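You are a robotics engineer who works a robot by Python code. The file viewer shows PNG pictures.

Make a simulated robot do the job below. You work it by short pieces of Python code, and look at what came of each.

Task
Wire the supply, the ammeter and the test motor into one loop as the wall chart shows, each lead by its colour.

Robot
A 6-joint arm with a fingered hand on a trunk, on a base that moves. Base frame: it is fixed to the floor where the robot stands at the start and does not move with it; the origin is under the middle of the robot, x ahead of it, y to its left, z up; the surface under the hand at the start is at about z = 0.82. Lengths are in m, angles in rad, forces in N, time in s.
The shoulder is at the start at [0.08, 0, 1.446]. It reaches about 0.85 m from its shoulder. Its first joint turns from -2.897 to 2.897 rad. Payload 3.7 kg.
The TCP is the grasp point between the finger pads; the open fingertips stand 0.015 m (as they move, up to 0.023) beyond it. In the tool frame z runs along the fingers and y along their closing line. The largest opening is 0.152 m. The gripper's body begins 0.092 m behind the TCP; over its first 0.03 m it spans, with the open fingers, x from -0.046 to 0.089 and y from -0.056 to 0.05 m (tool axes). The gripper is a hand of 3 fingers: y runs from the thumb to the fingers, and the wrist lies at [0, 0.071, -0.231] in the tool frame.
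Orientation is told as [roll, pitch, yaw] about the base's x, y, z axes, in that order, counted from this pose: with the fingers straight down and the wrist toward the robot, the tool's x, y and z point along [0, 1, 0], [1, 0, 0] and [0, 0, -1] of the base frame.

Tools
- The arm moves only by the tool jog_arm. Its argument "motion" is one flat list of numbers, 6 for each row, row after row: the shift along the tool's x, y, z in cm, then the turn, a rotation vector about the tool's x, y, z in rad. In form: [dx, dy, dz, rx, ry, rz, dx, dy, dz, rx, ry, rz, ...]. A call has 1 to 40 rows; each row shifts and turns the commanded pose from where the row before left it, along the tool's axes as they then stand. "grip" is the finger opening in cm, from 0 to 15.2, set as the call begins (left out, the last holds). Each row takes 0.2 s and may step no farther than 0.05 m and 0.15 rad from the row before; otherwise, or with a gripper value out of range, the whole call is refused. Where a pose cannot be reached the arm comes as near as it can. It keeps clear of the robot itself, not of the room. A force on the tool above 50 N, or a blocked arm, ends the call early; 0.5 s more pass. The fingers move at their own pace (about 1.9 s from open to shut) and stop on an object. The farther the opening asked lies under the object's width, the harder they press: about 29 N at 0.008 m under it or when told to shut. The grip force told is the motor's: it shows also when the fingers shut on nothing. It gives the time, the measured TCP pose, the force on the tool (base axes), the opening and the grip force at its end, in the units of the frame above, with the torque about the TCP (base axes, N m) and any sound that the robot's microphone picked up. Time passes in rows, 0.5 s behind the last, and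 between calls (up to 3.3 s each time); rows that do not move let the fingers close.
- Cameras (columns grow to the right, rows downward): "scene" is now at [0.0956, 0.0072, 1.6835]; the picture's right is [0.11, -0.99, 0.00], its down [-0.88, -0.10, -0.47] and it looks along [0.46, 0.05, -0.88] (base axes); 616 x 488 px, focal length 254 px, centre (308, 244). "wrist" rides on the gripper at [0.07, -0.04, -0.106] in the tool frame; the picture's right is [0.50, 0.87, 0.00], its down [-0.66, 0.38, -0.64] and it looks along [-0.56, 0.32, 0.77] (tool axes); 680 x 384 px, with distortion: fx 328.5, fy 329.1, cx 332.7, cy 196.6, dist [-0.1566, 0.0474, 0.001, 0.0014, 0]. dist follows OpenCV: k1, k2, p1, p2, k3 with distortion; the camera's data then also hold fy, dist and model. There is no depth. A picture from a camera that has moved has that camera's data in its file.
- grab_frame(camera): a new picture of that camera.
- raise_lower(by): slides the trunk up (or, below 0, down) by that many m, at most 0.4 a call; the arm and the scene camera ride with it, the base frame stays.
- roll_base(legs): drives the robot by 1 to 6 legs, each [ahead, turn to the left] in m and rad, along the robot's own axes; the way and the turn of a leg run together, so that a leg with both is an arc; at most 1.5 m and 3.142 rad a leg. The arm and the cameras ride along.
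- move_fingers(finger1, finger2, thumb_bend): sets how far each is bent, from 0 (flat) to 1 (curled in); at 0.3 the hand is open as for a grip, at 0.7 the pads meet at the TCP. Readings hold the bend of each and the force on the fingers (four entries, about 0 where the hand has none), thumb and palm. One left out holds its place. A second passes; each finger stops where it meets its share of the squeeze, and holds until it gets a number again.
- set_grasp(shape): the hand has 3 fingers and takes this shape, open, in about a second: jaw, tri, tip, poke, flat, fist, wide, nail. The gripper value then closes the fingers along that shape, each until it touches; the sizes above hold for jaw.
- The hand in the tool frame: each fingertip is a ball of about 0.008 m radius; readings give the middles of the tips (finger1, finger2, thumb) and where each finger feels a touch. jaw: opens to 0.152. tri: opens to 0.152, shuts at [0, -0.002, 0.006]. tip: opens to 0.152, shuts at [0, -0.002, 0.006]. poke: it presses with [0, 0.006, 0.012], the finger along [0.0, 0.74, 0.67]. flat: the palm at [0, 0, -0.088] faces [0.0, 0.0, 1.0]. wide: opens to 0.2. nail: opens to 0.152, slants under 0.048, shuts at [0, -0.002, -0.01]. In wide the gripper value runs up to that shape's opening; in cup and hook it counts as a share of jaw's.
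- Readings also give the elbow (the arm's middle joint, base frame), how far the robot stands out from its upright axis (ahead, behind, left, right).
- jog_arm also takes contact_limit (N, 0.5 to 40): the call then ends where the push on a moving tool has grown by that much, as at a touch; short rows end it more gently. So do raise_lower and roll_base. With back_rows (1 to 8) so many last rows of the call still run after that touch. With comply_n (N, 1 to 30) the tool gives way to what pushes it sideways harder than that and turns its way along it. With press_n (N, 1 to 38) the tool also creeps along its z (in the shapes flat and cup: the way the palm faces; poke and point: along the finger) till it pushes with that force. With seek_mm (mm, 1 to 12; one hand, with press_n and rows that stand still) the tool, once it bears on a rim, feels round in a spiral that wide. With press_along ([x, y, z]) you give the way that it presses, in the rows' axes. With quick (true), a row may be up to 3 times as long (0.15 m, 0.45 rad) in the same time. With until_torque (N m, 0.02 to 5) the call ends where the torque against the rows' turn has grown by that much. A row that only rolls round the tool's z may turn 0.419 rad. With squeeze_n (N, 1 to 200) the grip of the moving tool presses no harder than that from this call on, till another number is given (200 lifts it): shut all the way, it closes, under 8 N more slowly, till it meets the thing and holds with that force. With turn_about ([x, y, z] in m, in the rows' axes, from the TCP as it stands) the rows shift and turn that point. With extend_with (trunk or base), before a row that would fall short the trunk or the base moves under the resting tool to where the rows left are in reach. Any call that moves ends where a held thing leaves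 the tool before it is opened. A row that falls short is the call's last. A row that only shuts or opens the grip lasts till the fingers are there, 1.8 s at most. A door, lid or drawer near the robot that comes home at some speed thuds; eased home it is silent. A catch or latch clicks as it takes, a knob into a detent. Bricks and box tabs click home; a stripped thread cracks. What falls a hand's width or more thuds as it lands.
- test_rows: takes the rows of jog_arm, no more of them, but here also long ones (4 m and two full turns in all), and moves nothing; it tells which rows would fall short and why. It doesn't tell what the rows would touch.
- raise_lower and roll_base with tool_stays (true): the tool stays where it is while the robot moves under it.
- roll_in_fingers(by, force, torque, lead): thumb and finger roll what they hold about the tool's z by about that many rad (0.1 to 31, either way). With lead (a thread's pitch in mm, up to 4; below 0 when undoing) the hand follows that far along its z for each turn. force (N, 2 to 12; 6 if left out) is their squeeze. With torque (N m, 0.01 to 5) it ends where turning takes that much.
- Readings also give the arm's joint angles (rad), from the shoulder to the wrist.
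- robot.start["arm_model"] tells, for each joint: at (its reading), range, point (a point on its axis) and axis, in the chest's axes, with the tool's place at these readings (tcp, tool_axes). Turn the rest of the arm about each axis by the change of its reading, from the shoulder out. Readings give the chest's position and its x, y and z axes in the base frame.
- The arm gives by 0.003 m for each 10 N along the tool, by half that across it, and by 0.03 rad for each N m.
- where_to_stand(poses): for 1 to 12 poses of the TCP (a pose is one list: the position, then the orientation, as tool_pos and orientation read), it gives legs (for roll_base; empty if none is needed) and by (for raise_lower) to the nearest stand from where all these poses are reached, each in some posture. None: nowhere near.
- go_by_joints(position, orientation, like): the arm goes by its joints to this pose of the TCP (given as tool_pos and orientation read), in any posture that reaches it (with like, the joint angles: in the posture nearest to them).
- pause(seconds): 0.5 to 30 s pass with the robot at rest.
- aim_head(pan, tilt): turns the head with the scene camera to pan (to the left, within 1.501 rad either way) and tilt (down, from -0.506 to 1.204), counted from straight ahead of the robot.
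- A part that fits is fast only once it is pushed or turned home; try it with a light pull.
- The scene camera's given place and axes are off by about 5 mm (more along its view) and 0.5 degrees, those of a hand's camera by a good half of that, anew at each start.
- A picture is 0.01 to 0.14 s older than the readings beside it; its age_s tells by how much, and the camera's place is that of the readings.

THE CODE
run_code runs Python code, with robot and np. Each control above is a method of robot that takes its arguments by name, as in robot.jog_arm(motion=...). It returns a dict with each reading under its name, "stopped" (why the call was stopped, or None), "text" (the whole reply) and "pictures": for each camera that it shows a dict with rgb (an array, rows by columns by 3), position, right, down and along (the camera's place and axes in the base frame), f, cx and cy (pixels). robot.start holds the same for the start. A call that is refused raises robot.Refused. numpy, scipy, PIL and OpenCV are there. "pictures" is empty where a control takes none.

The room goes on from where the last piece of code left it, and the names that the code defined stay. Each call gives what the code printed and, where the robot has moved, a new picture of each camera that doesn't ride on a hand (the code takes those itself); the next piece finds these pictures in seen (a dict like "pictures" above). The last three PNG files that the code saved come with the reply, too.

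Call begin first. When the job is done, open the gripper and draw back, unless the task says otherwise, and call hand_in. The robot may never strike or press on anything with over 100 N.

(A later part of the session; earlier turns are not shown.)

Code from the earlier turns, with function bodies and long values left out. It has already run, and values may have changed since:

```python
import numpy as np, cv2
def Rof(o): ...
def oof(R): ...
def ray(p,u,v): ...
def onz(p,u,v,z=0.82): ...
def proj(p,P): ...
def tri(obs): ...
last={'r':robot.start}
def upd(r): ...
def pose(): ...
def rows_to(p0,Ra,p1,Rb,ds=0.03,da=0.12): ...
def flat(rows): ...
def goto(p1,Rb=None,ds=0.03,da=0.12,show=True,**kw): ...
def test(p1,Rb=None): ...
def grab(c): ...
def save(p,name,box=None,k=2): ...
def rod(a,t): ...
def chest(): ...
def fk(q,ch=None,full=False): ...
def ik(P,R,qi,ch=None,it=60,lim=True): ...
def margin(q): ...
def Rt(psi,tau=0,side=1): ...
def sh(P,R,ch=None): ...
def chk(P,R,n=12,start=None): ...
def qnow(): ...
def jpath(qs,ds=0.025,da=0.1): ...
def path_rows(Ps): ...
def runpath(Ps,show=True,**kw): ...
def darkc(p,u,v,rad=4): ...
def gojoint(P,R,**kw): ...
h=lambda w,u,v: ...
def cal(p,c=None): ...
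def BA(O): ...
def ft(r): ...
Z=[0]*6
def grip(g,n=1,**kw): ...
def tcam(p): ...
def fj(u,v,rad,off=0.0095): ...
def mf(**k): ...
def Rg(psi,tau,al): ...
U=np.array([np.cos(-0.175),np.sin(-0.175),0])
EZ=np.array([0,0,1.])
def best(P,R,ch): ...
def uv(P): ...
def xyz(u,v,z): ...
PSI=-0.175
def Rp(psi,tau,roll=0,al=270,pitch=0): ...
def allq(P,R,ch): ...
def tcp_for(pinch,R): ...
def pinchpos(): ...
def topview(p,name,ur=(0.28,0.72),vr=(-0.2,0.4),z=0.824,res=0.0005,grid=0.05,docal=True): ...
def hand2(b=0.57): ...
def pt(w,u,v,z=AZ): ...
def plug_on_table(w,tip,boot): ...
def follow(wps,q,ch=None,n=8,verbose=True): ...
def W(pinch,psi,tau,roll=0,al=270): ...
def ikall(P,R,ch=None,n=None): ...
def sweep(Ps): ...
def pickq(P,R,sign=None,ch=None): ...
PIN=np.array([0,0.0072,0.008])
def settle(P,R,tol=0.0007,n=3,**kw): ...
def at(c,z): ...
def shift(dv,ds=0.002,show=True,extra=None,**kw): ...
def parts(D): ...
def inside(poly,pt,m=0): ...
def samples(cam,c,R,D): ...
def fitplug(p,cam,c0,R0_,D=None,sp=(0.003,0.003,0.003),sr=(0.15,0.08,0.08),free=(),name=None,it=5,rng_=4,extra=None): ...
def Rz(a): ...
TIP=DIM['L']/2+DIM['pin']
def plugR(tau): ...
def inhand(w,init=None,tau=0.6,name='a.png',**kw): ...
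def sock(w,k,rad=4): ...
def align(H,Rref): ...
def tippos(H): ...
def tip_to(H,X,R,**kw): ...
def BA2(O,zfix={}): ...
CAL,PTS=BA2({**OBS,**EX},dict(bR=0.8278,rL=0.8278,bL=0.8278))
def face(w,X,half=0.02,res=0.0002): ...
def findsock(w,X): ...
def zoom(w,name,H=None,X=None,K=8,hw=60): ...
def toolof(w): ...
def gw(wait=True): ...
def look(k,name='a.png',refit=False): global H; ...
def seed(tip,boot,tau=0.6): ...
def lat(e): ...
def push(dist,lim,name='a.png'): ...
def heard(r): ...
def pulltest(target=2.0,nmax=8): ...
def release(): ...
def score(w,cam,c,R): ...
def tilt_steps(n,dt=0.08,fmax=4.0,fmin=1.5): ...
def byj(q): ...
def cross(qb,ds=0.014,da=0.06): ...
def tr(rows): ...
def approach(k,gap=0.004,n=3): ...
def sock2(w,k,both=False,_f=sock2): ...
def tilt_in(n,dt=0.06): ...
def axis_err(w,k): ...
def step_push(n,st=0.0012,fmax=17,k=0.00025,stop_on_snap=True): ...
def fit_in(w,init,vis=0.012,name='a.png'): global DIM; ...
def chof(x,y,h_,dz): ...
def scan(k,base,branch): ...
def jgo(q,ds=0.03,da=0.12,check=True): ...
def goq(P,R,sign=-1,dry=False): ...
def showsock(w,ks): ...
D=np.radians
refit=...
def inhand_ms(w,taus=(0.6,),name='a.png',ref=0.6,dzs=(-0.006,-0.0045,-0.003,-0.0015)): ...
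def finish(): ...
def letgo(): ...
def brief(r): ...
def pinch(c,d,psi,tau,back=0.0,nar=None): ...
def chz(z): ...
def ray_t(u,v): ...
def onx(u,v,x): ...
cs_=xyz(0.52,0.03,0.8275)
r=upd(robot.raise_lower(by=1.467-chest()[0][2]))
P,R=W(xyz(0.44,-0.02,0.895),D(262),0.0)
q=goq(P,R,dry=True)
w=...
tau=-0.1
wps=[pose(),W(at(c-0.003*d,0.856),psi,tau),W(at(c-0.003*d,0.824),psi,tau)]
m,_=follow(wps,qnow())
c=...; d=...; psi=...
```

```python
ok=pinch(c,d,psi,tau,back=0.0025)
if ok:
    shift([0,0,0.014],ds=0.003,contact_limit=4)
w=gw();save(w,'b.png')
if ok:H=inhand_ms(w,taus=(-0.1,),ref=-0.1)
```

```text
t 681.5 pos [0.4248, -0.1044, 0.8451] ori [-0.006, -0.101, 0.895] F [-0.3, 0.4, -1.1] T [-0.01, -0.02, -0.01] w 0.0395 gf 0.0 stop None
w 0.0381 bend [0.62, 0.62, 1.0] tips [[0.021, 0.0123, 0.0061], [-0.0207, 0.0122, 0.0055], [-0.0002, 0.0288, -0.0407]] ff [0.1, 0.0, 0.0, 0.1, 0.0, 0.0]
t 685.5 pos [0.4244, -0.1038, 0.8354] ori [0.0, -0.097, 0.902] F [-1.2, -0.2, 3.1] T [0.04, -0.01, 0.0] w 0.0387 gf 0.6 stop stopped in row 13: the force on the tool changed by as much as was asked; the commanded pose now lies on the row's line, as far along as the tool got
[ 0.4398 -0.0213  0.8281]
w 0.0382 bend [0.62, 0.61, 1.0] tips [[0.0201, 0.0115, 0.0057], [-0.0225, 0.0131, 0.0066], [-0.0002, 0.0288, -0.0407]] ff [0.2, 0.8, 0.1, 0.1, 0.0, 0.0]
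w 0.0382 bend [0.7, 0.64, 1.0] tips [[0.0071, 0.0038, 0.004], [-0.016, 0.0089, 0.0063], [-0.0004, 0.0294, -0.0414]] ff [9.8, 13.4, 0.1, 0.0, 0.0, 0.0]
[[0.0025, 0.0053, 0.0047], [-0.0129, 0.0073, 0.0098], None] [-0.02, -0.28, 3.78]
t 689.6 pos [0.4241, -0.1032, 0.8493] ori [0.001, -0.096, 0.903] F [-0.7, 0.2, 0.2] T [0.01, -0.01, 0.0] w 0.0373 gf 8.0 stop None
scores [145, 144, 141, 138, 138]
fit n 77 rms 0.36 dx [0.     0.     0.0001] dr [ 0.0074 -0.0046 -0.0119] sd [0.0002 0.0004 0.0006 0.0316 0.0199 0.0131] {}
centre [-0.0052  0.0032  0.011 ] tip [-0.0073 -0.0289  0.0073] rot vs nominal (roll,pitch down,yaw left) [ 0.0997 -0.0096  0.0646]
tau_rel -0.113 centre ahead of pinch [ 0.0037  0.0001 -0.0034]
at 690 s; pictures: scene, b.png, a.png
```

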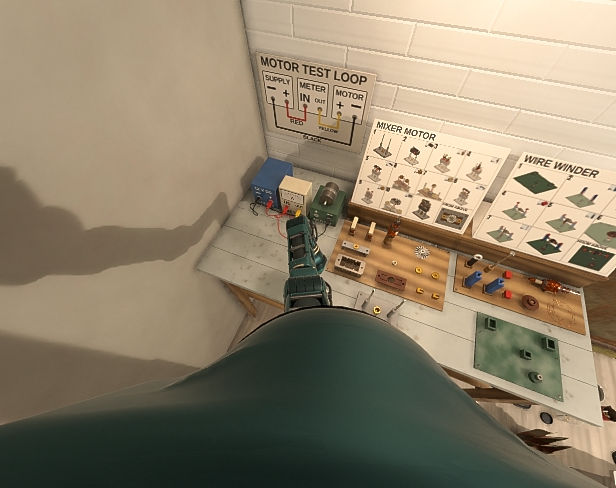

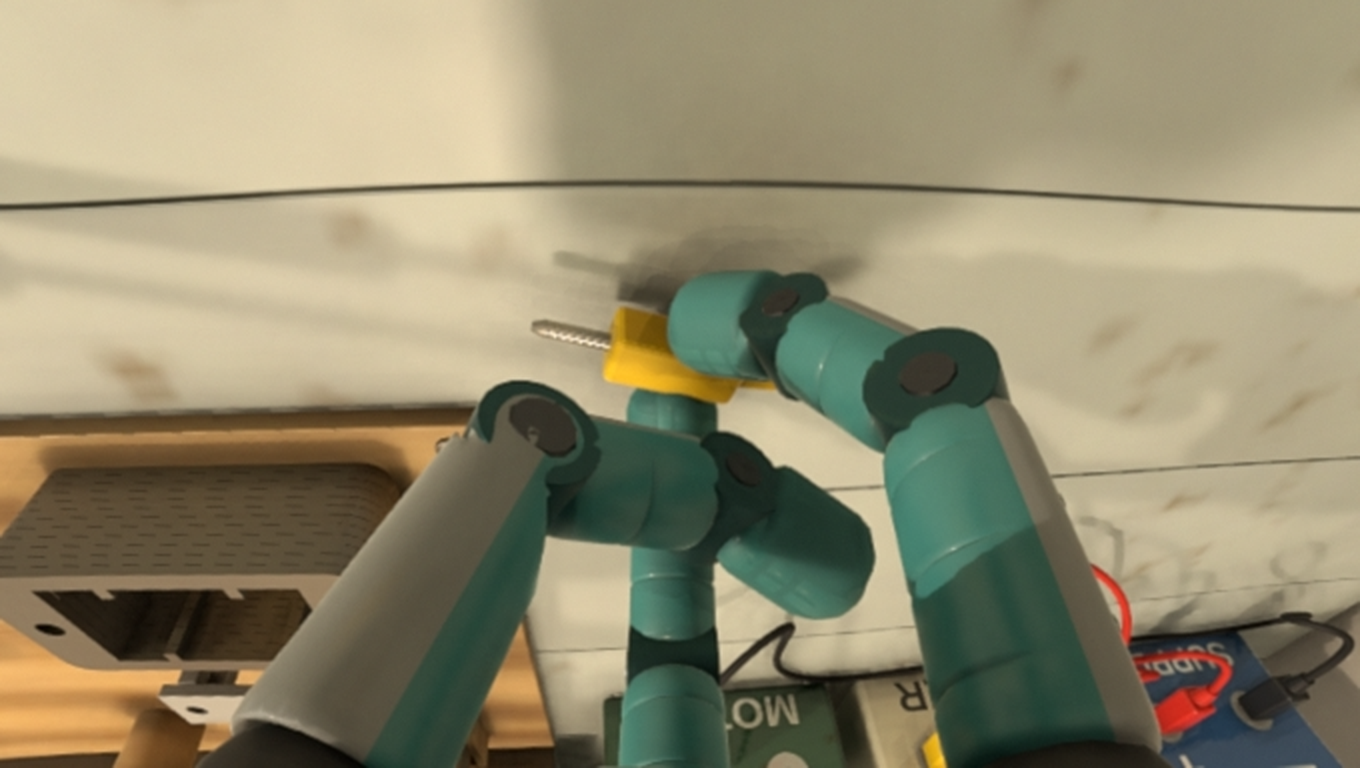

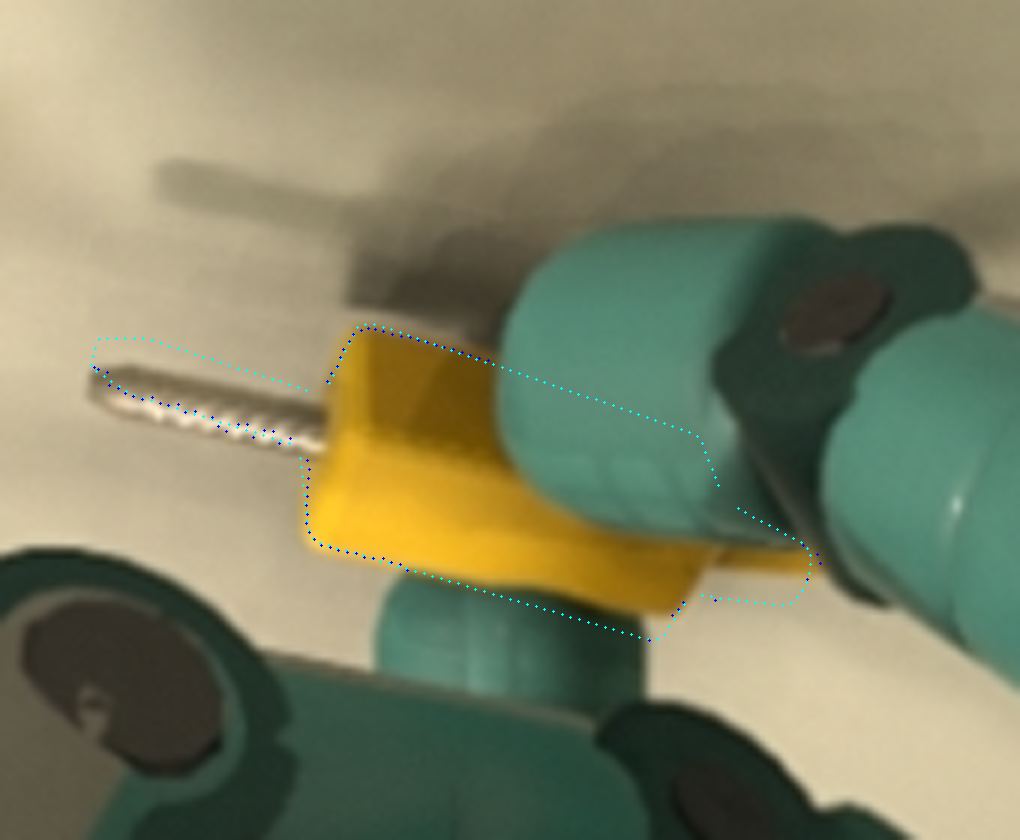

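```python
shift([0,0,-0.009],ds=0.003,contact_limit=2)
r=shift([0,0,-0.004],ds=0.0008,contact_limit=1.2);print(uv(pinchpos()))
mf(finger1=0.62,finger2=0.60)
shift([0,0,0.006],ds=0.002,extra=[Z,Z]);mf(finger1=0.62,finger2=0.62)
p_,R_=pose();c2=at(p_+R_@H[0],0.8275)
c,d,psi=refit(c2,psi+0.1,name='a.png')
```

```text
t 691.2 pos [0.4237, -0.1055, 0.8393] ori [0.001, -0.095, 0.901] F [-0.4, -0.2, 0.2] T [-0.01, 0.02, -0.01] w 0.0374 gf 8.6 stop None
t 692.9 pos [0.4241, -0.106, 0.8373] ori [0.0, -0.095, 0.901] F [1.3, 0.3, 0.3] T [-0.02, 0.01, -0.01] w 0.0374 gf 8.7 stop stopped in row 5: the force on the tool changed by as much as was asked; the commanded pose now lies on the row's line, as far along as the tool got
[ 0.4398 -0.0236  0.83  ]
w 0.0376 bend [0.62, 0.59, 1.0] tips [[0.0211, 0.0123, 0.0054], [-0.0249, 0.014, 0.007], [-0.0002, 0.0294, -0.0404]] ff [0.1, 0.0, 0.1, 0.0, 0.0, 0.0]
t 695.2 pos [0.4243, -0.105, 0.8424] ori [0.0, -0.095, 0.901] F [-0.9, 0.2, -0.7] T [0.01, 0.01, -0.03] w 0.038 gf 0.0 stop None
w 0.0379 bend [0.62, 0.62, 1.0] tips [[0.0204, 0.0126, 0.0061], [-0.0198, 0.0122, 0.0062], [-0.0005, 0.0292, -0.0391]] ff [0.0, 0.0, 0.1, 0.0, 0.1, 0.0]
fit n 171 rms 0.34 dx [0.0003 0.0016 0.0002] dr [-0.0048  0.0089 -0.0211] sd [0.0001 0.0001 0.0002 0.0094 0.0074 0.0054] {}
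[ 0.4442 -0.029   0.8277] -124.00158140558041
reading - picture pose [-0.0001  0.0029 -0.0019]
at 697 s; pictures: scene, a.png
```

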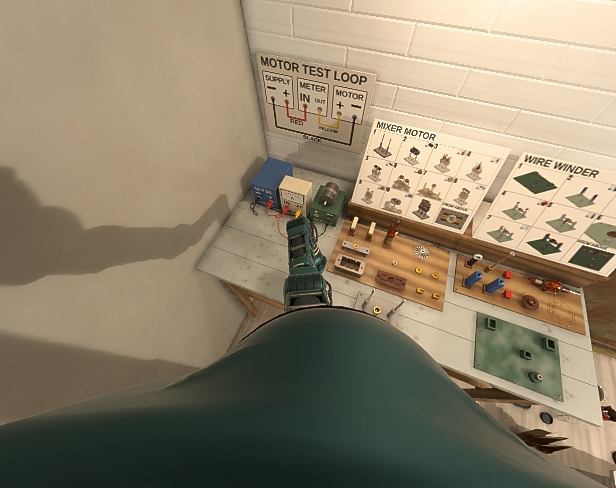

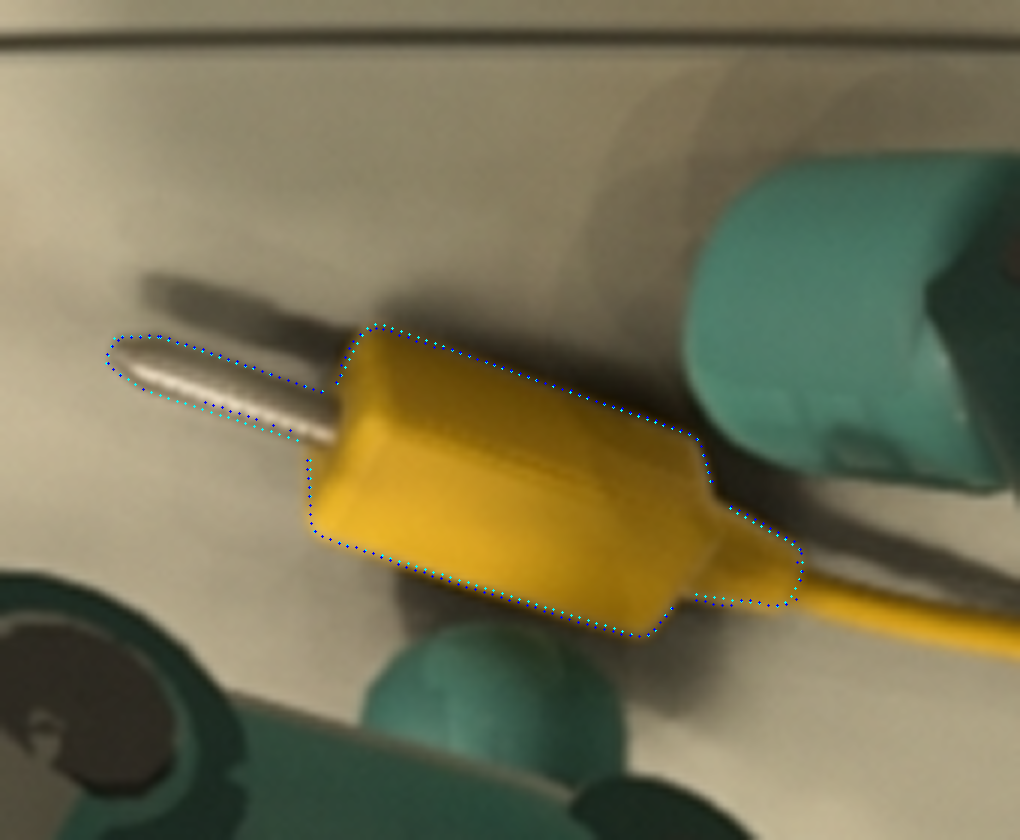

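```python
goto(*W(at(c-0.002*d,0.836),psi,tau),ds=0.002,da=0.04,contact_limit=2.5)
r=goto(*W(at(c-0.002*d,0.8295),psi,tau),ds=0.001,contact_limit=1.5);print(uv(pinchpos()))
r=upd(robot.pause(seconds=0.5));print(r['mean force'] if 'mean force' in r else r['contact_force'],r['finger forces'])
c3,d3,psi3=refit(c,psi,name='a.png');w=gw();print('plug in tool',w['tR'].T@(c3-w['tp'])-PIN)
r=mf(finger1=0.645,finger2=0.645)
```

```text
t 697.9 pos [0.4281, -0.1106, 0.8445] ori [0.003, -0.103, 0.973] F [0.8, 0.0, 0.8] T [0.03, 0.01, -0.01] w 0.0381 gf 0.0 stop None
t 699.8 pos [0.4297, -0.1102, 0.8359] ori [-0.002, -0.099, 0.985] F [1.0, 0.2, 0.4] T [-0.01, 0.0, 0.01] w 0.0381 gf 0.1 stop None
[ 0.4455 -0.0264  0.8287]
[0.06, -0.28, 0.25] [0.0, 0.0, 0.1, 0.1, 0.0, 0.0]
fit n 157 rms 0.38 dx [-0.0009  0.0003  0.0001] dr [-0.0074 -0.0001 -0.0057] sd [0.0001 0.0001 0.0002 0.0093 0.0068 0.0049] {}
[ 0.4448 -0.0283  0.8278] -124.3275209306349
reading - picture pose [-0.0011  0.0025 -0.0023]
plug in tool [ 0.002  -0.0006  0.003 ]
w 0.0373 bend [0.64, 0.64, 1.0] tips [[0.0172, 0.0096, 0.0058], [-0.0169, 0.0097, 0.0055], [0.0006, 0.0289, -0.0388]] ff [0.0, 0.0, 0.0, 0.0, 0.0, 0.0]
at 702 s; pictures: scene, a.png
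```

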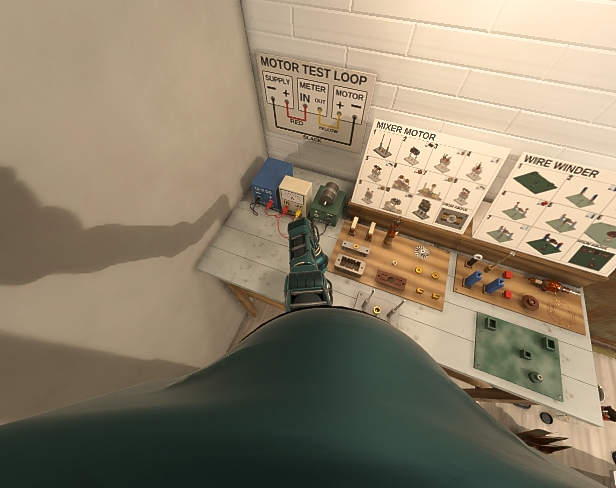

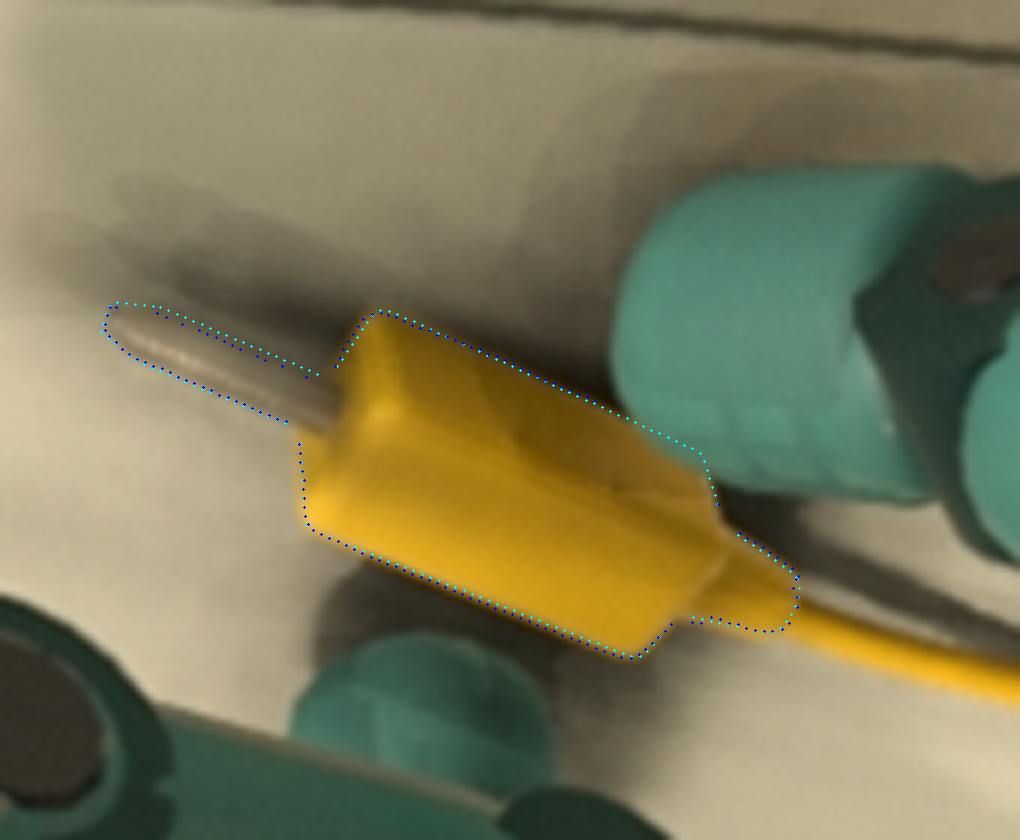

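```python
p_,R_=pose();dv=R_@np.array([0.0016,0.002,0]);dv[2]=0.0002
shift(dv,ds=0.001,extra=[Z,Z])
r=mf(finger1=0.74,finger2=0.74);print(r.get('touch'),r.get('mean force'))
if min(r['finger forces'][:2])>5:
    shift([0,0,0.014],ds=0.003,contact_limit=4)
    w=gw();H=inhand_ms(w,taus=(-0.1,),ref=-0.1);print(last['r']['finger forces'])
```

```text
t 703.6 pos [0.4285, -0.1075, 0.836] ori [-0.002, -0.097, 0.983] F [0.5, 0.4, 0.1] T [-0.01, 0.0, -0.03] w 0.0377 gf 0.1 stop None
w 0.037 bend [0.67, 0.67, 1.0] tips [[0.0116, 0.0072, 0.0065], [-0.0122, 0.0063, 0.0068], [-0.0004, 0.0292, -0.0405]] ff [12.3, 12.3, 0.0, 0.0, 0.0, 0.1]
[[0.006, 0.0077, 0.0058], [-0.0067, 0.0072, 0.0064], None] [0.13, 0.18, 0.07]
t 705.9 pos [0.4303, -0.1079, 0.8492] ori [-0.002, -0.098, 0.985] F [-0.4, 0.4, -1.3] T [-0.01, 0.02, 0.02] w 0.037 gf 12.1 stop None
scores [248, 248, 248, 246, 246]
fit n 129 rms 0.21 dx [-0.  0. -0.] dr [0.0013 0.0013 0.0008] sd [0.0002 0.0003 0.0005 0.0264 0.0151 0.0092] {}
centre [-0.0005  0.0038  0.0121] tip [-0.0011 -0.0285  0.0096] rot vs nominal (roll,pitch down,yaw left) [0.0359 0.0238 0.0173]
tau_rel -0.077 centre ahead of pinch [ 0.0031 -0.     -0.0043]
[12.5, 12.4, 0.1, 0.0, 0.0, 0.1]
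at 706 s; pictures: scene, a.png
```

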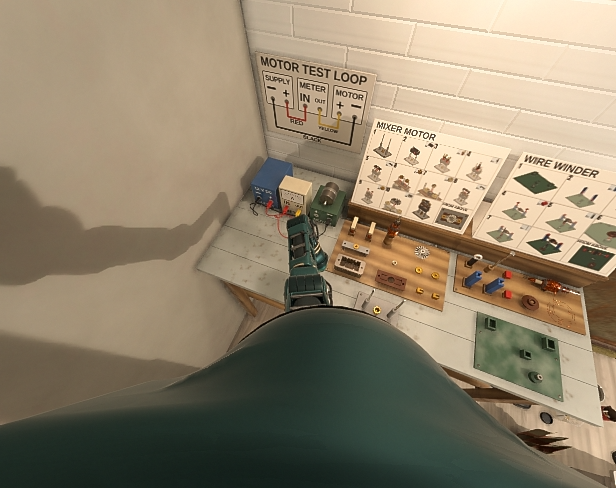

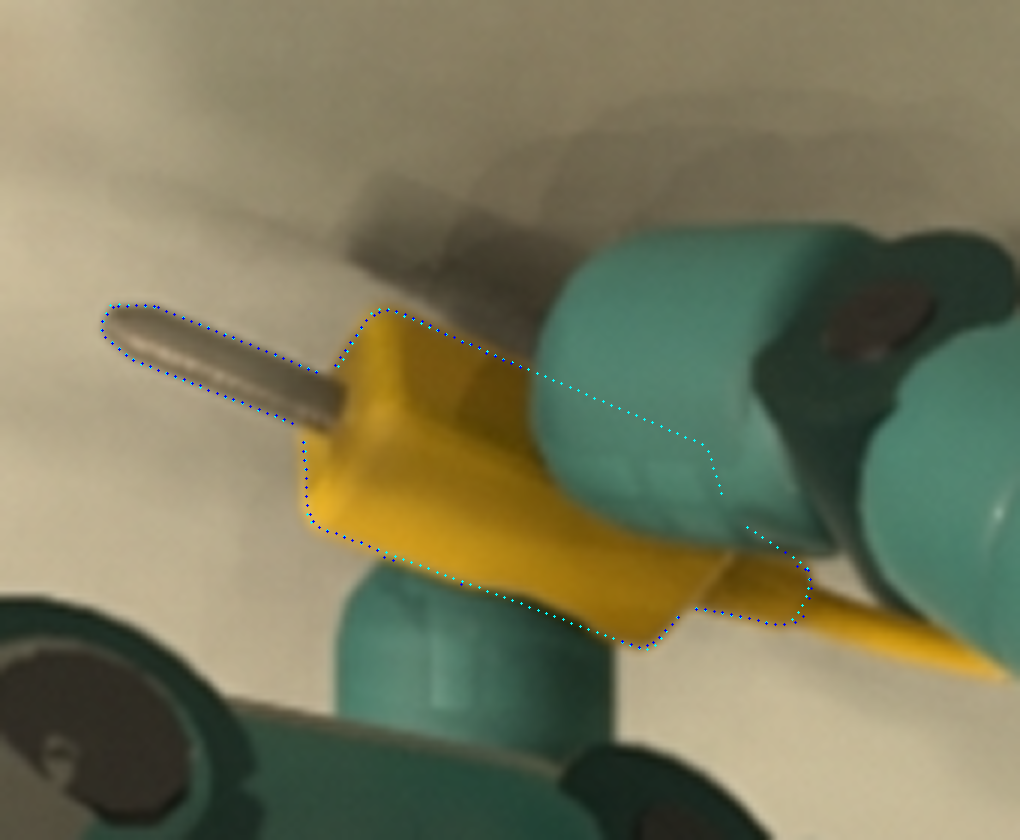

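```python
wp1=W(xyz(0.475,-0.005,0.845),D(282),-0.1)
m,_=follow([pose(),wp1],qnow())
ch=chz(1.42)
wps=[wp1,W(at(cs_,0.845),D(326),-0.1),W(cs_,D(326),-0.1),W(cs_,D(326),0.3),W(cs_,D(326),0.76)]
m2,_=follow(wps,pickq(*wp1,-1,ch),ch)
if m>0.05 and m2>0.1:
    goto(*wp1,ds=0.006,da=0.07,contact_limit=3)
    r=upd(robot.raise_lower(by=1.42-chest()[0][2],tool_stays=True));brief(r)
    goto(*wps[1],ds=0.006,da=0.07,contact_limit=3)
    w=gw();save(w,'a.png');print(qnow())
```

```text
margins [0.27] maxstep 0.08 [[-0.2, 0.5, 0.8, -0.4, -1.8, -0.7], [-0.3, 0.5, 0.8, -0.6, -1.4, -1.3]]
  margins [0.47, 0.66, 0.72, -0.0] maxstep 0.27 [[-0.3, 0.5, 1.0, -0.6, -1.6, -1.5], [-0.3, 0.6, 0.8, -0.5, -1.1, -2.1], [-0.3, 0.6, 0.7, -0.6, -1.0, -2.0], [-0.5, 0.5, 0.9, -1.0, -1.0, -1.6], [-0.6, 0.6, 0.2, -1.7, -1.3, -0.8]]
at 706 s; pictures: none, as the robot has not moved
```

```python
ch=chz(1.40)
m2,_=follow(wps,pickq(*wp1,-1,ch),ch)
if m>0.05 and m2>0.1:
    goto(*wp1,ds=0.006,da=0.07,contact_limit=3)
    r=upd(robot.raise_lower(by=1.40-chest()[0][2],tool_stays=True));brief(r)
    goto(*wps[1],ds=0.006,da=0.07,contact_limit=3)
    w=gw();save(w,'a.png');print(qnow())
```

```text
margins [0.4, 0.81, 0.86, 0.6] maxstep 0.11 [[-0.3, 0.5, 1.1, -0.6, -1.7, -1.5], [-0.3, 0.6, 0.9, -0.5, -1.2, -2.1], [-0.3, 0.6, 0.8, -0.5, -1.1, -2.1], [-0.5, 0.4, 1.0, -1.0, -1.1, -1.7], [-0.6, 0.5, 0.6, -1.6, -1.2, -1.1]]
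t 709.1 pos [0.4673, -0.0958, 0.8518] ori [0.002, -0.103, 1.778] F [-0.2, -0.4, 0.4] T [0.01, 0.01, -0.01] w 0.037 gf 13.1 stop None
t 710.9 pos [0.4679, -0.0959, 0.852] ori [-0.002, -0.105, 1.783] F [-0.3, 0.0, -0.5] T [0.0, -0.02, -0.01] w 0.0371 gf 12.0 stop None
t 713.9 pos [0.5229, -0.0655, 0.8525] ori [0.0, -0.095, 2.545] F [0.1, 0.3, -0.2] T [-0.02, 0.03, 0.0] w 0.0371 gf 12.3 stop None
[-0.286  0.581  0.     0.942 -0.511 -1.178 -2.103]
at 714 s; pictures: scene, a.png
```

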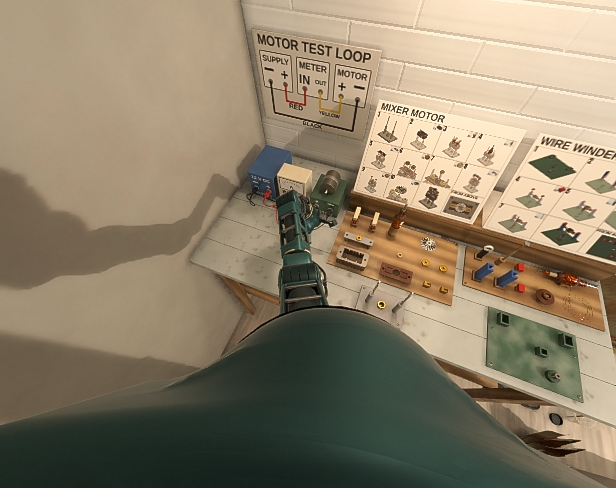

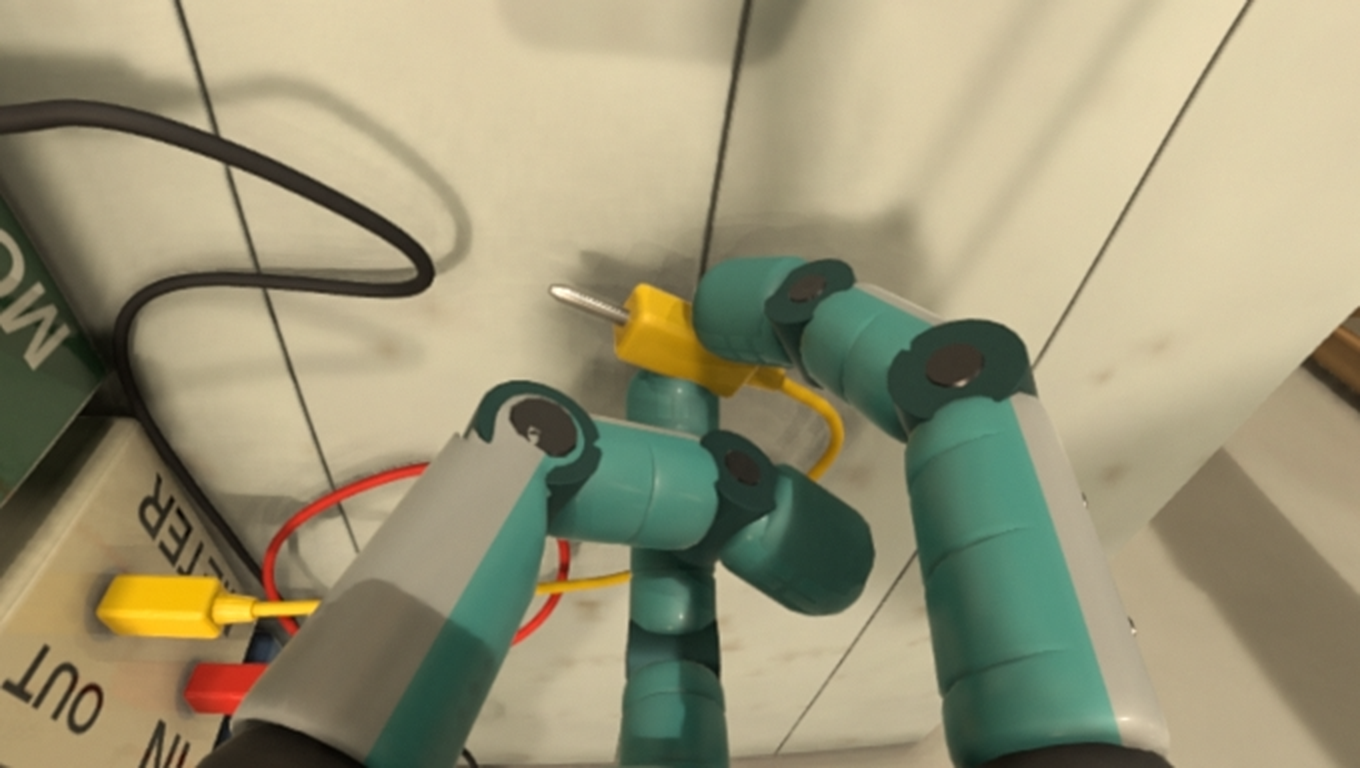

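```python
goto(*W(at(cs_,0.835),D(326),-0.1),ds=0.003,contact_limit=2)
r=goto(*W(at(cs_,0.826),D(326),-0.1),ds=0.001,contact_limit=2);print(uv(pinchpos()))
r=upd(robot.jog_arm(motion=flat([Z]*5),squeeze_n=7.5));brief(r);print(r['finger forces'],r.get('mean force'))
tilt_steps(5,fmax=4.5,fmin=2.5)
w=gw();save(w,'a.png');print(qnow(),last['r']['fingertips'])
```

```text
t 715.6 pos [0.5247, -0.0648, 0.8419] ori [0.006, -0.102, 2.544] F [-0.3, 0.4, 0.6] T [0.03, -0.01, 0.02] w 0.037 gf 12.6 stop None
t 717.9 pos [0.5243, -0.0669, 0.8357] ori [-0.001, -0.105, 2.549] F [-0.2, 0.4, -0.9] T [0.01, 0.01, 0.02] w 0.0369 gf 13.1 stop stopped in row 9: the force on the tool changed by as much as was asked; the commanded pose now lies on the row's line, as far along as the tool got
[0.5206 0.0287 0.8285]
t 718.9 pos [0.5244, -0.0668, 0.8358] ori [-0.001, -0.106, 2.549] F [0.8, 0.0, 0.3] T [0.0, -0.01, 0.0] w 0.0385 gf 8.4 stop None
[8.5, 9.1, 0.0, 0.0, 0.1, 0.1] [-0.09, -0.26, 0.65]
tau 0.02 z 0.8287 F [0.05, -0.21, 0.61] [8.5, 8.3] None []
tau 0.05 z 0.8283 F [0.08, -0.06, 2.15] [8.8, 8.7] None []
tau 0.14 z 0.8284 F [0.05, -0.9, 3.07] [9.3, 8.9] None []
tau 0.22 z 0.828 F [-0.04, -1.01, 4.11] [9.7, 8.9] None []
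tau 0.3 z 0.828 F [-0.04, -0.95, 4.69] [9.8, 9.0] None []
[-0.449  0.417  0.     1.033 -0.979 -1.084 -1.745] [[0.0116, 0.0072, 0.0065], [-0.0122, 0.0063, 0.0068], [-0.0002, 0.0277, -0.0422]]
at 725 s; pictures: scene, a.png
```

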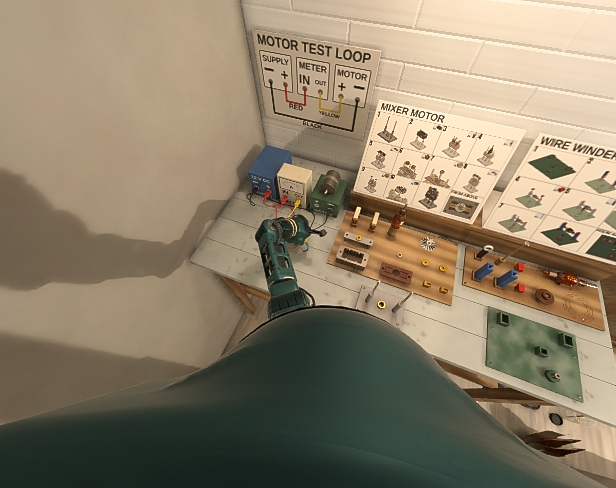

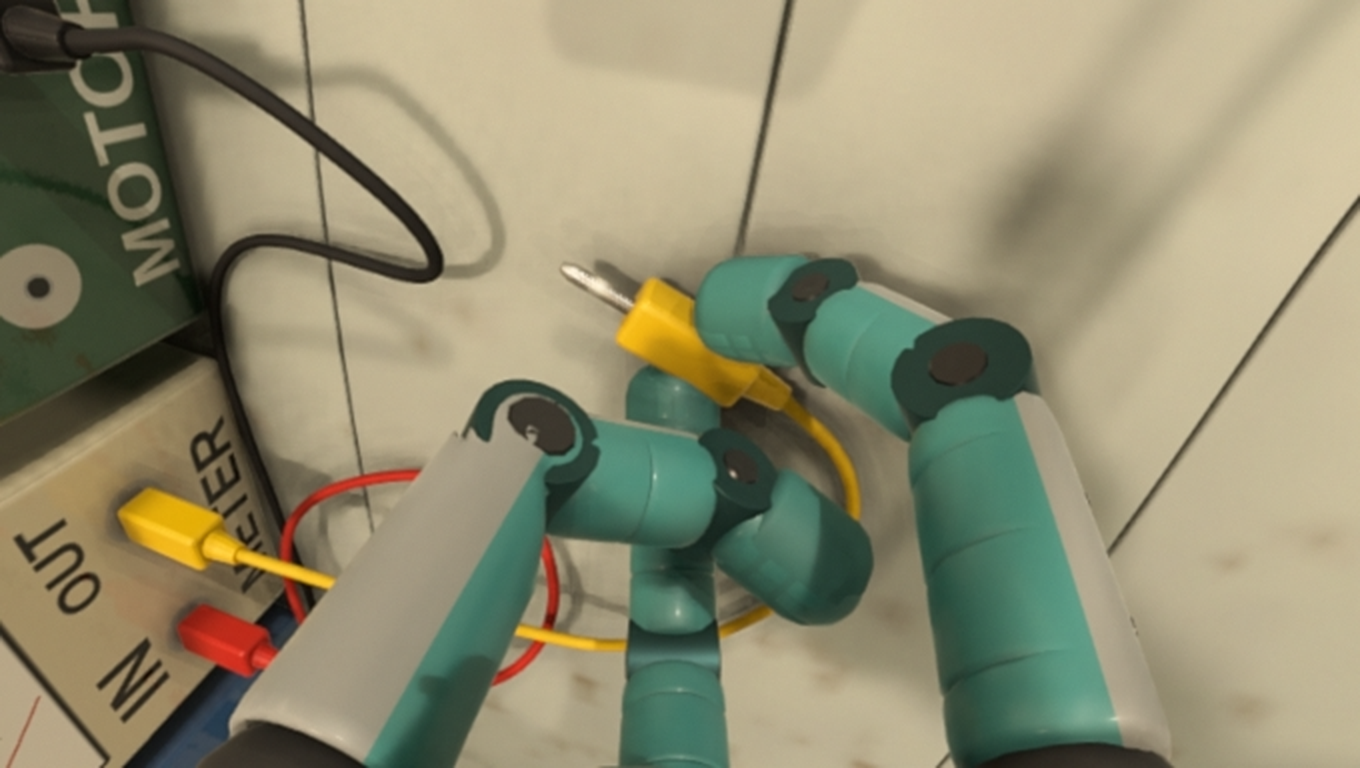

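```python
tilt_steps(5,fmax=4.5,fmin=2.5)
w=gw();save(w,'b.png');print(qnow(),last['r']['fingertips'])
Ht=inhand_ms(w,taus=(0.58,0.64,0.7),ref=0.62)
```

```text
tau 0.38 z 0.8297 F [0.0, -0.27, 4.03] [9.5, 9.4] None []
tau 0.46 z 0.8294 F [0.31, -0.05, 3.31] [9.1, 9.6] None []
tau 0.54 z 0.8295 F [0.58, 0.11, 4.11] [9.5, 9.7] None []
tau 0.62 z 0.8291 F [0.68, 0.02, 4.32] [9.6, 9.6] None []
tau 0.69 z 0.8287 F [0.75, -0.02, 4.78] [9.6, 9.8] None []
[-0.609  0.414  0.     0.764 -1.531 -1.192 -1.216] [[0.0116, 0.0072, 0.0065], [-0.0122, 0.0063, 0.0068], [-0.0002, 0.0277, -0.0422]]
scores [237, 237, 237, 237, 234]
fit n 120 rms 0.3 dx [ 0. -0.  0.] dr [-0.0076  0.009   0.0057] sd [0.0001 0.0002 0.0004 0.0298 0.0159 0.0094] {}
centre [0.0012 0.0046 0.0103] tip [-0.0007 -0.0218  0.029 ] rot vs nominal (roll,pitch down,yaw left) [-0.0231 -0.0033  0.058 ]
tau_rel 0.616 centre ahead of pinch [ 0.0034 -0.0016 -0.0004]
at 731 s; pictures: scene, b.png, a.png
```

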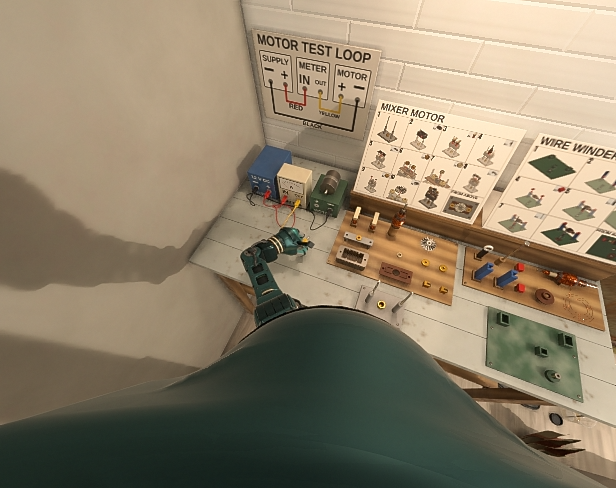

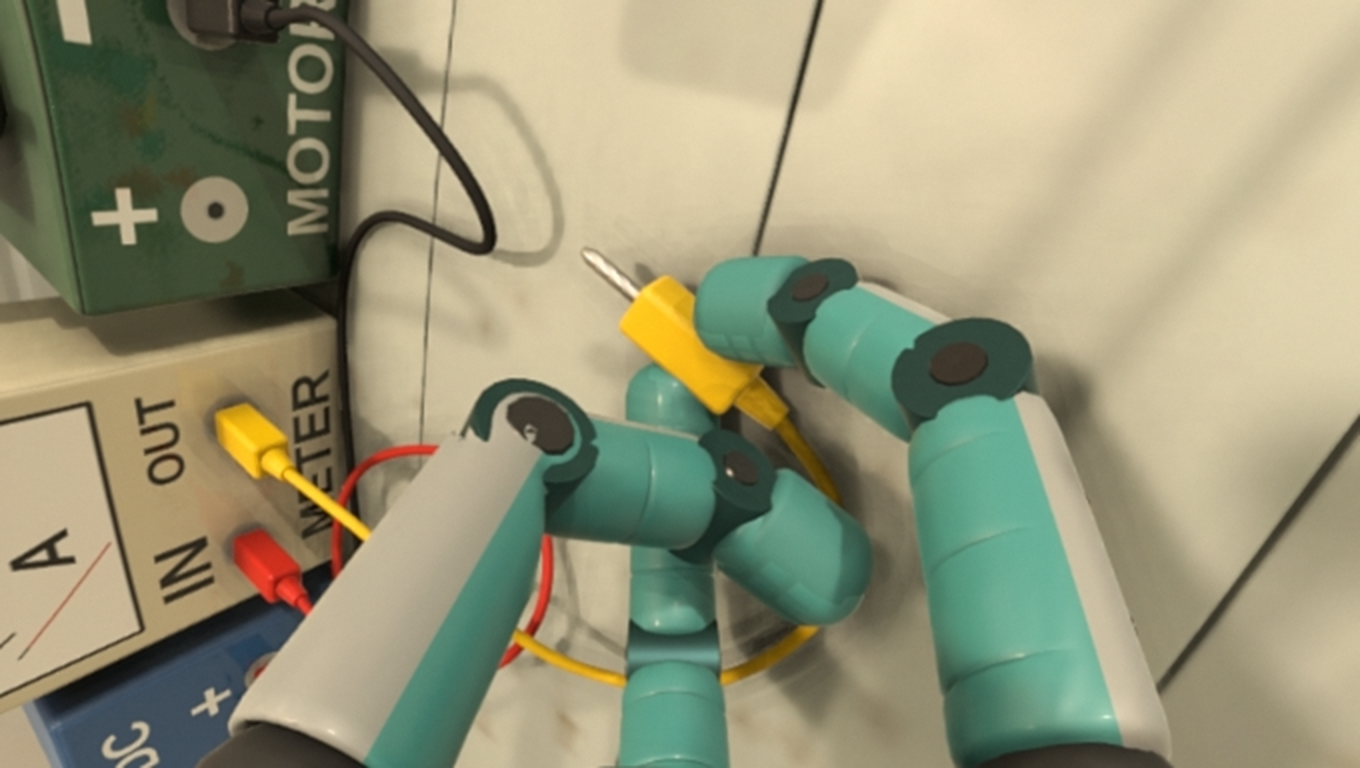

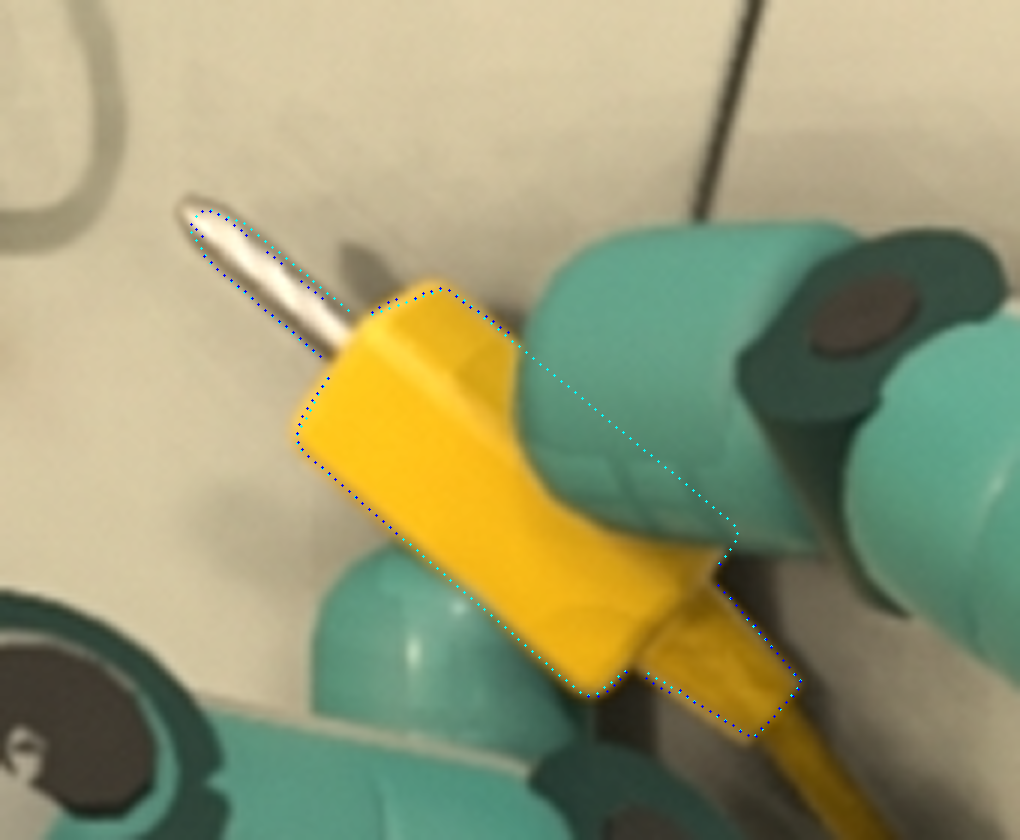

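```python
r=upd(robot.jog_arm(motion=flat([Z]*3),squeeze_n=200));r=mf(finger1=0.75,finger2=0.75)
shift([0,0,0.055],ds=0.005,contact_limit=6)
w=gw();H=inhand_ms(w,taus=(0.55,0.6),ref=0.58,name='c.png')
k='M+'
RI=align(H,Rp(PSI,0.58)); P=PTS[k]-0.03*U+0.001*EZ-RI@(H[0]+TIP*H[1][:,0])
r=upd(robot.raise_lower(by=1.35-chest()[0][2],tool_stays=True));brief(r);print(chest()[0],qnow())
m,_=follow([pose(),(P,RI),(P+0.05*U,RI)],qnow())
if m>0.2:
    goto(P-0.02*U+0.018*EZ,RI,ds=0.007,da=0.06,contact_limit=3)
    w=gw();save(w,'a.png')
```

```text
w 0.0374 bend [0.67, 0.67, 1.0] tips [[0.0116, 0.0072, 0.0065], [-0.0122, 0.0063, 0.0068], [0.0001, 0.0292, -0.0404]] ff [13.9, 14.4, 0.0, 0.1, 0.1, 0.0]
t 735.6 pos [0.5178, -0.0615, 0.8925] ori [0.003, 0.693, 2.559] F [0.1, 0.1, 0.1] T [0.01, -0.02, 0.01] w 0.0376 gf 13.6 stop None
scores [244, 244, 244, 244, 242]
fit n 127 rms 0.29 dx [-0. -0.  0.] dr [ 0.0074 -0.0117 -0.0065] sd [0.0001 0.0002 0.0003 0.0296 0.0186 0.0107] {}
centre [0.0002 0.0047 0.0117] tip [-0.0013 -0.0242  0.0262] rot vs nominal (roll,pitch down,yaw left) [-0.0065 -0.1129  0.046 ]
tau_rel 0.467 centre ahead of pinch [ 0.0038 -0.0006 -0.0021]
t 737.7 pos [0.518, -0.0612, 0.8929] ori [0.002, 0.693, 2.557] F [-0.1, 0.6, -0.1] T [-0.01, 0.01, -0.01] w 0.0376 gf 13.1 stop None
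[-0.0489 -0.1937  1.3523] [-0.607  0.3    0.     1.358 -1.353 -1.257 -1.726]
  margins [0.75, 0.76] maxstep 0.09 [[-0.6, 0.3, 1.4, -1.4, -1.3, -1.7], [-0.3, 0.4, 1.2, -0.8, -0.8, -2.2], [-0.3, 0.6, 0.9, -0.9, -0.6, -2.2]]
t 741.0 pos [0.5867, -0.0741, 0.8959] ori [-0.006, 0.469, 2.91] F [0.0, -0.7, -0.5] T [0.0, 0.0, 0.0] w 0.0376 gf 13.6 stop None
at 742 s; pictures: scene, c.png, a.png
```

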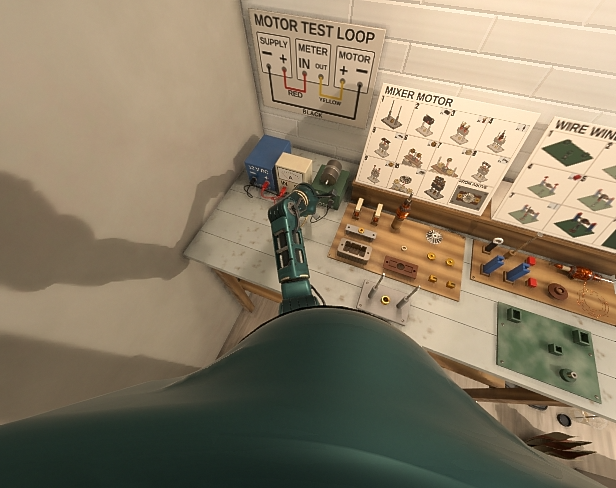

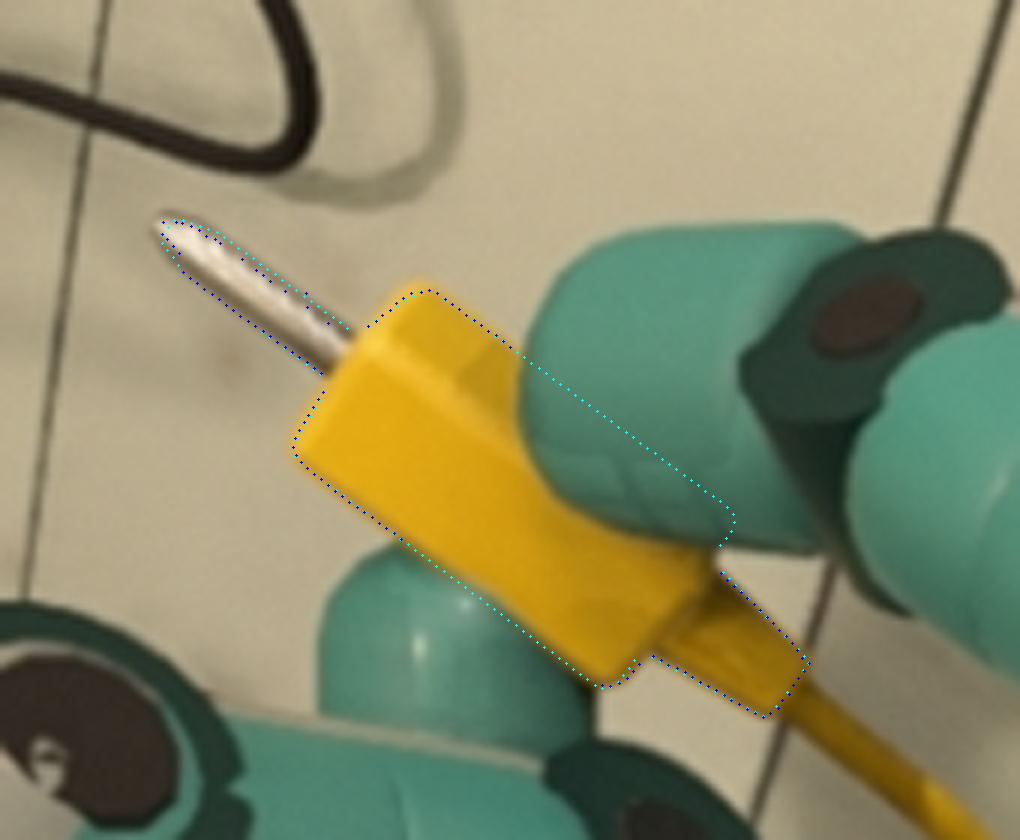

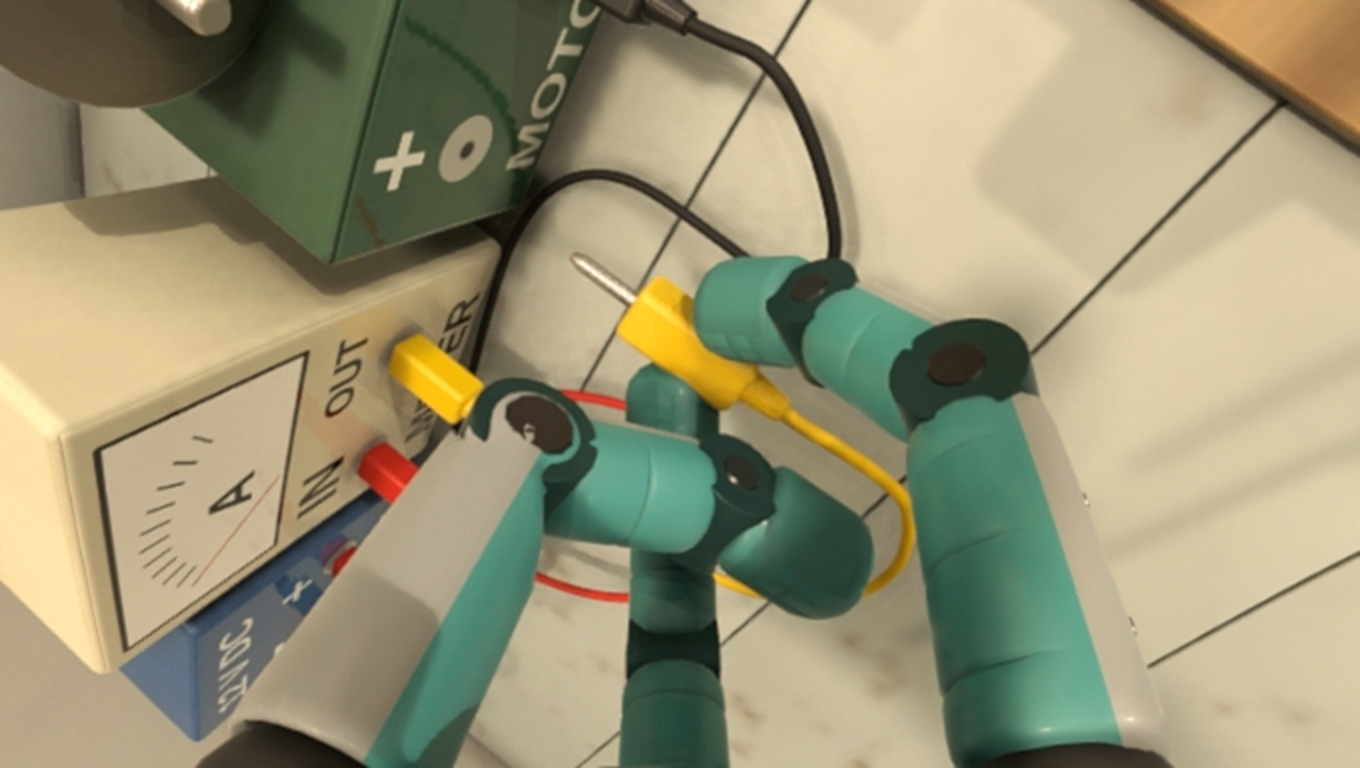

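```python
goto(P,RI,ds=0.005,contact_limit=3)
w=gw();H1=inhand_ms(w,taus=(0.40,0.45,0.5),ref=0.45,name='c.png')
H=H1
RI=align(H,Rp(PSI,0.45)); tip_to(H,PTS[k]-0.015*U,RI,ds=0.004,da=0.02,contact_limit=3)
w=gw();H2=inhand_ms(w,taus=(0.40,0.45),ref=0.45,name='b.png')
w,X,e=look(k)
```

```text
t 743.3 pos [0.6094, -0.0779, 0.8793] ori [0.006, 0.472, 2.924] F [0.0, -0.4, -0.4] T [-0.01, 0.0, -0.01] w 0.0376 gf 12.9 stop None
scores [249, 249, 247, 246, 246]
fit n 131 rms 0.25 dx [-0. -0. -0.] dr [ 0.0017 -0.0005  0.0011] sd [0.0001 0.0002 0.0003 0.0322 0.0181 0.0096] {}
centre [0.0007 0.0044 0.011 ] tip [ 0.0001 -0.0253  0.0239] rot vs nominal (roll,pitch down,yaw left) [ 0.031  -0.041   0.0204]
tau_rel 0.409 centre ahead of pinch [ 0.0037 -0.0012 -0.0016]
t 745.1 pos [0.6235, -0.0785, 0.8797] ori [0.002, 0.41, 2.951] F [0.0, 0.3, 0.1] T [0.01, -0.01, 0.01] w 0.0373 gf 13.9 stop None
scores [257, 256, 255, 255, 254]
fit n 133 rms 0.29 dx [-0.  0. -0.] dr [-0.0024 -0.0054 -0.004 ] sd [0.0001 0.0002 0.0003 0.0336 0.0155 0.0092] {}
centre [0.0008 0.0043 0.0108] tip [ 0.001  -0.026   0.0224] rot vs nominal (roll,pitch down,yaw left) [-0.0056 -0.0859 -0.007 ]
tau_rel 0.364 centre ahead of pinch [ 0.0038 -0.0011 -0.0016]
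M+ px [[261.7, 109.7]] [0.95] [0.6765 0.0323 0.8669]
socket-tip [ 0.0151  0.0012 -0.0023] pin dir [ 1.      0.0052 -0.0004]
at 746 s; pictures: scene, c.png, b.png, a.png
```

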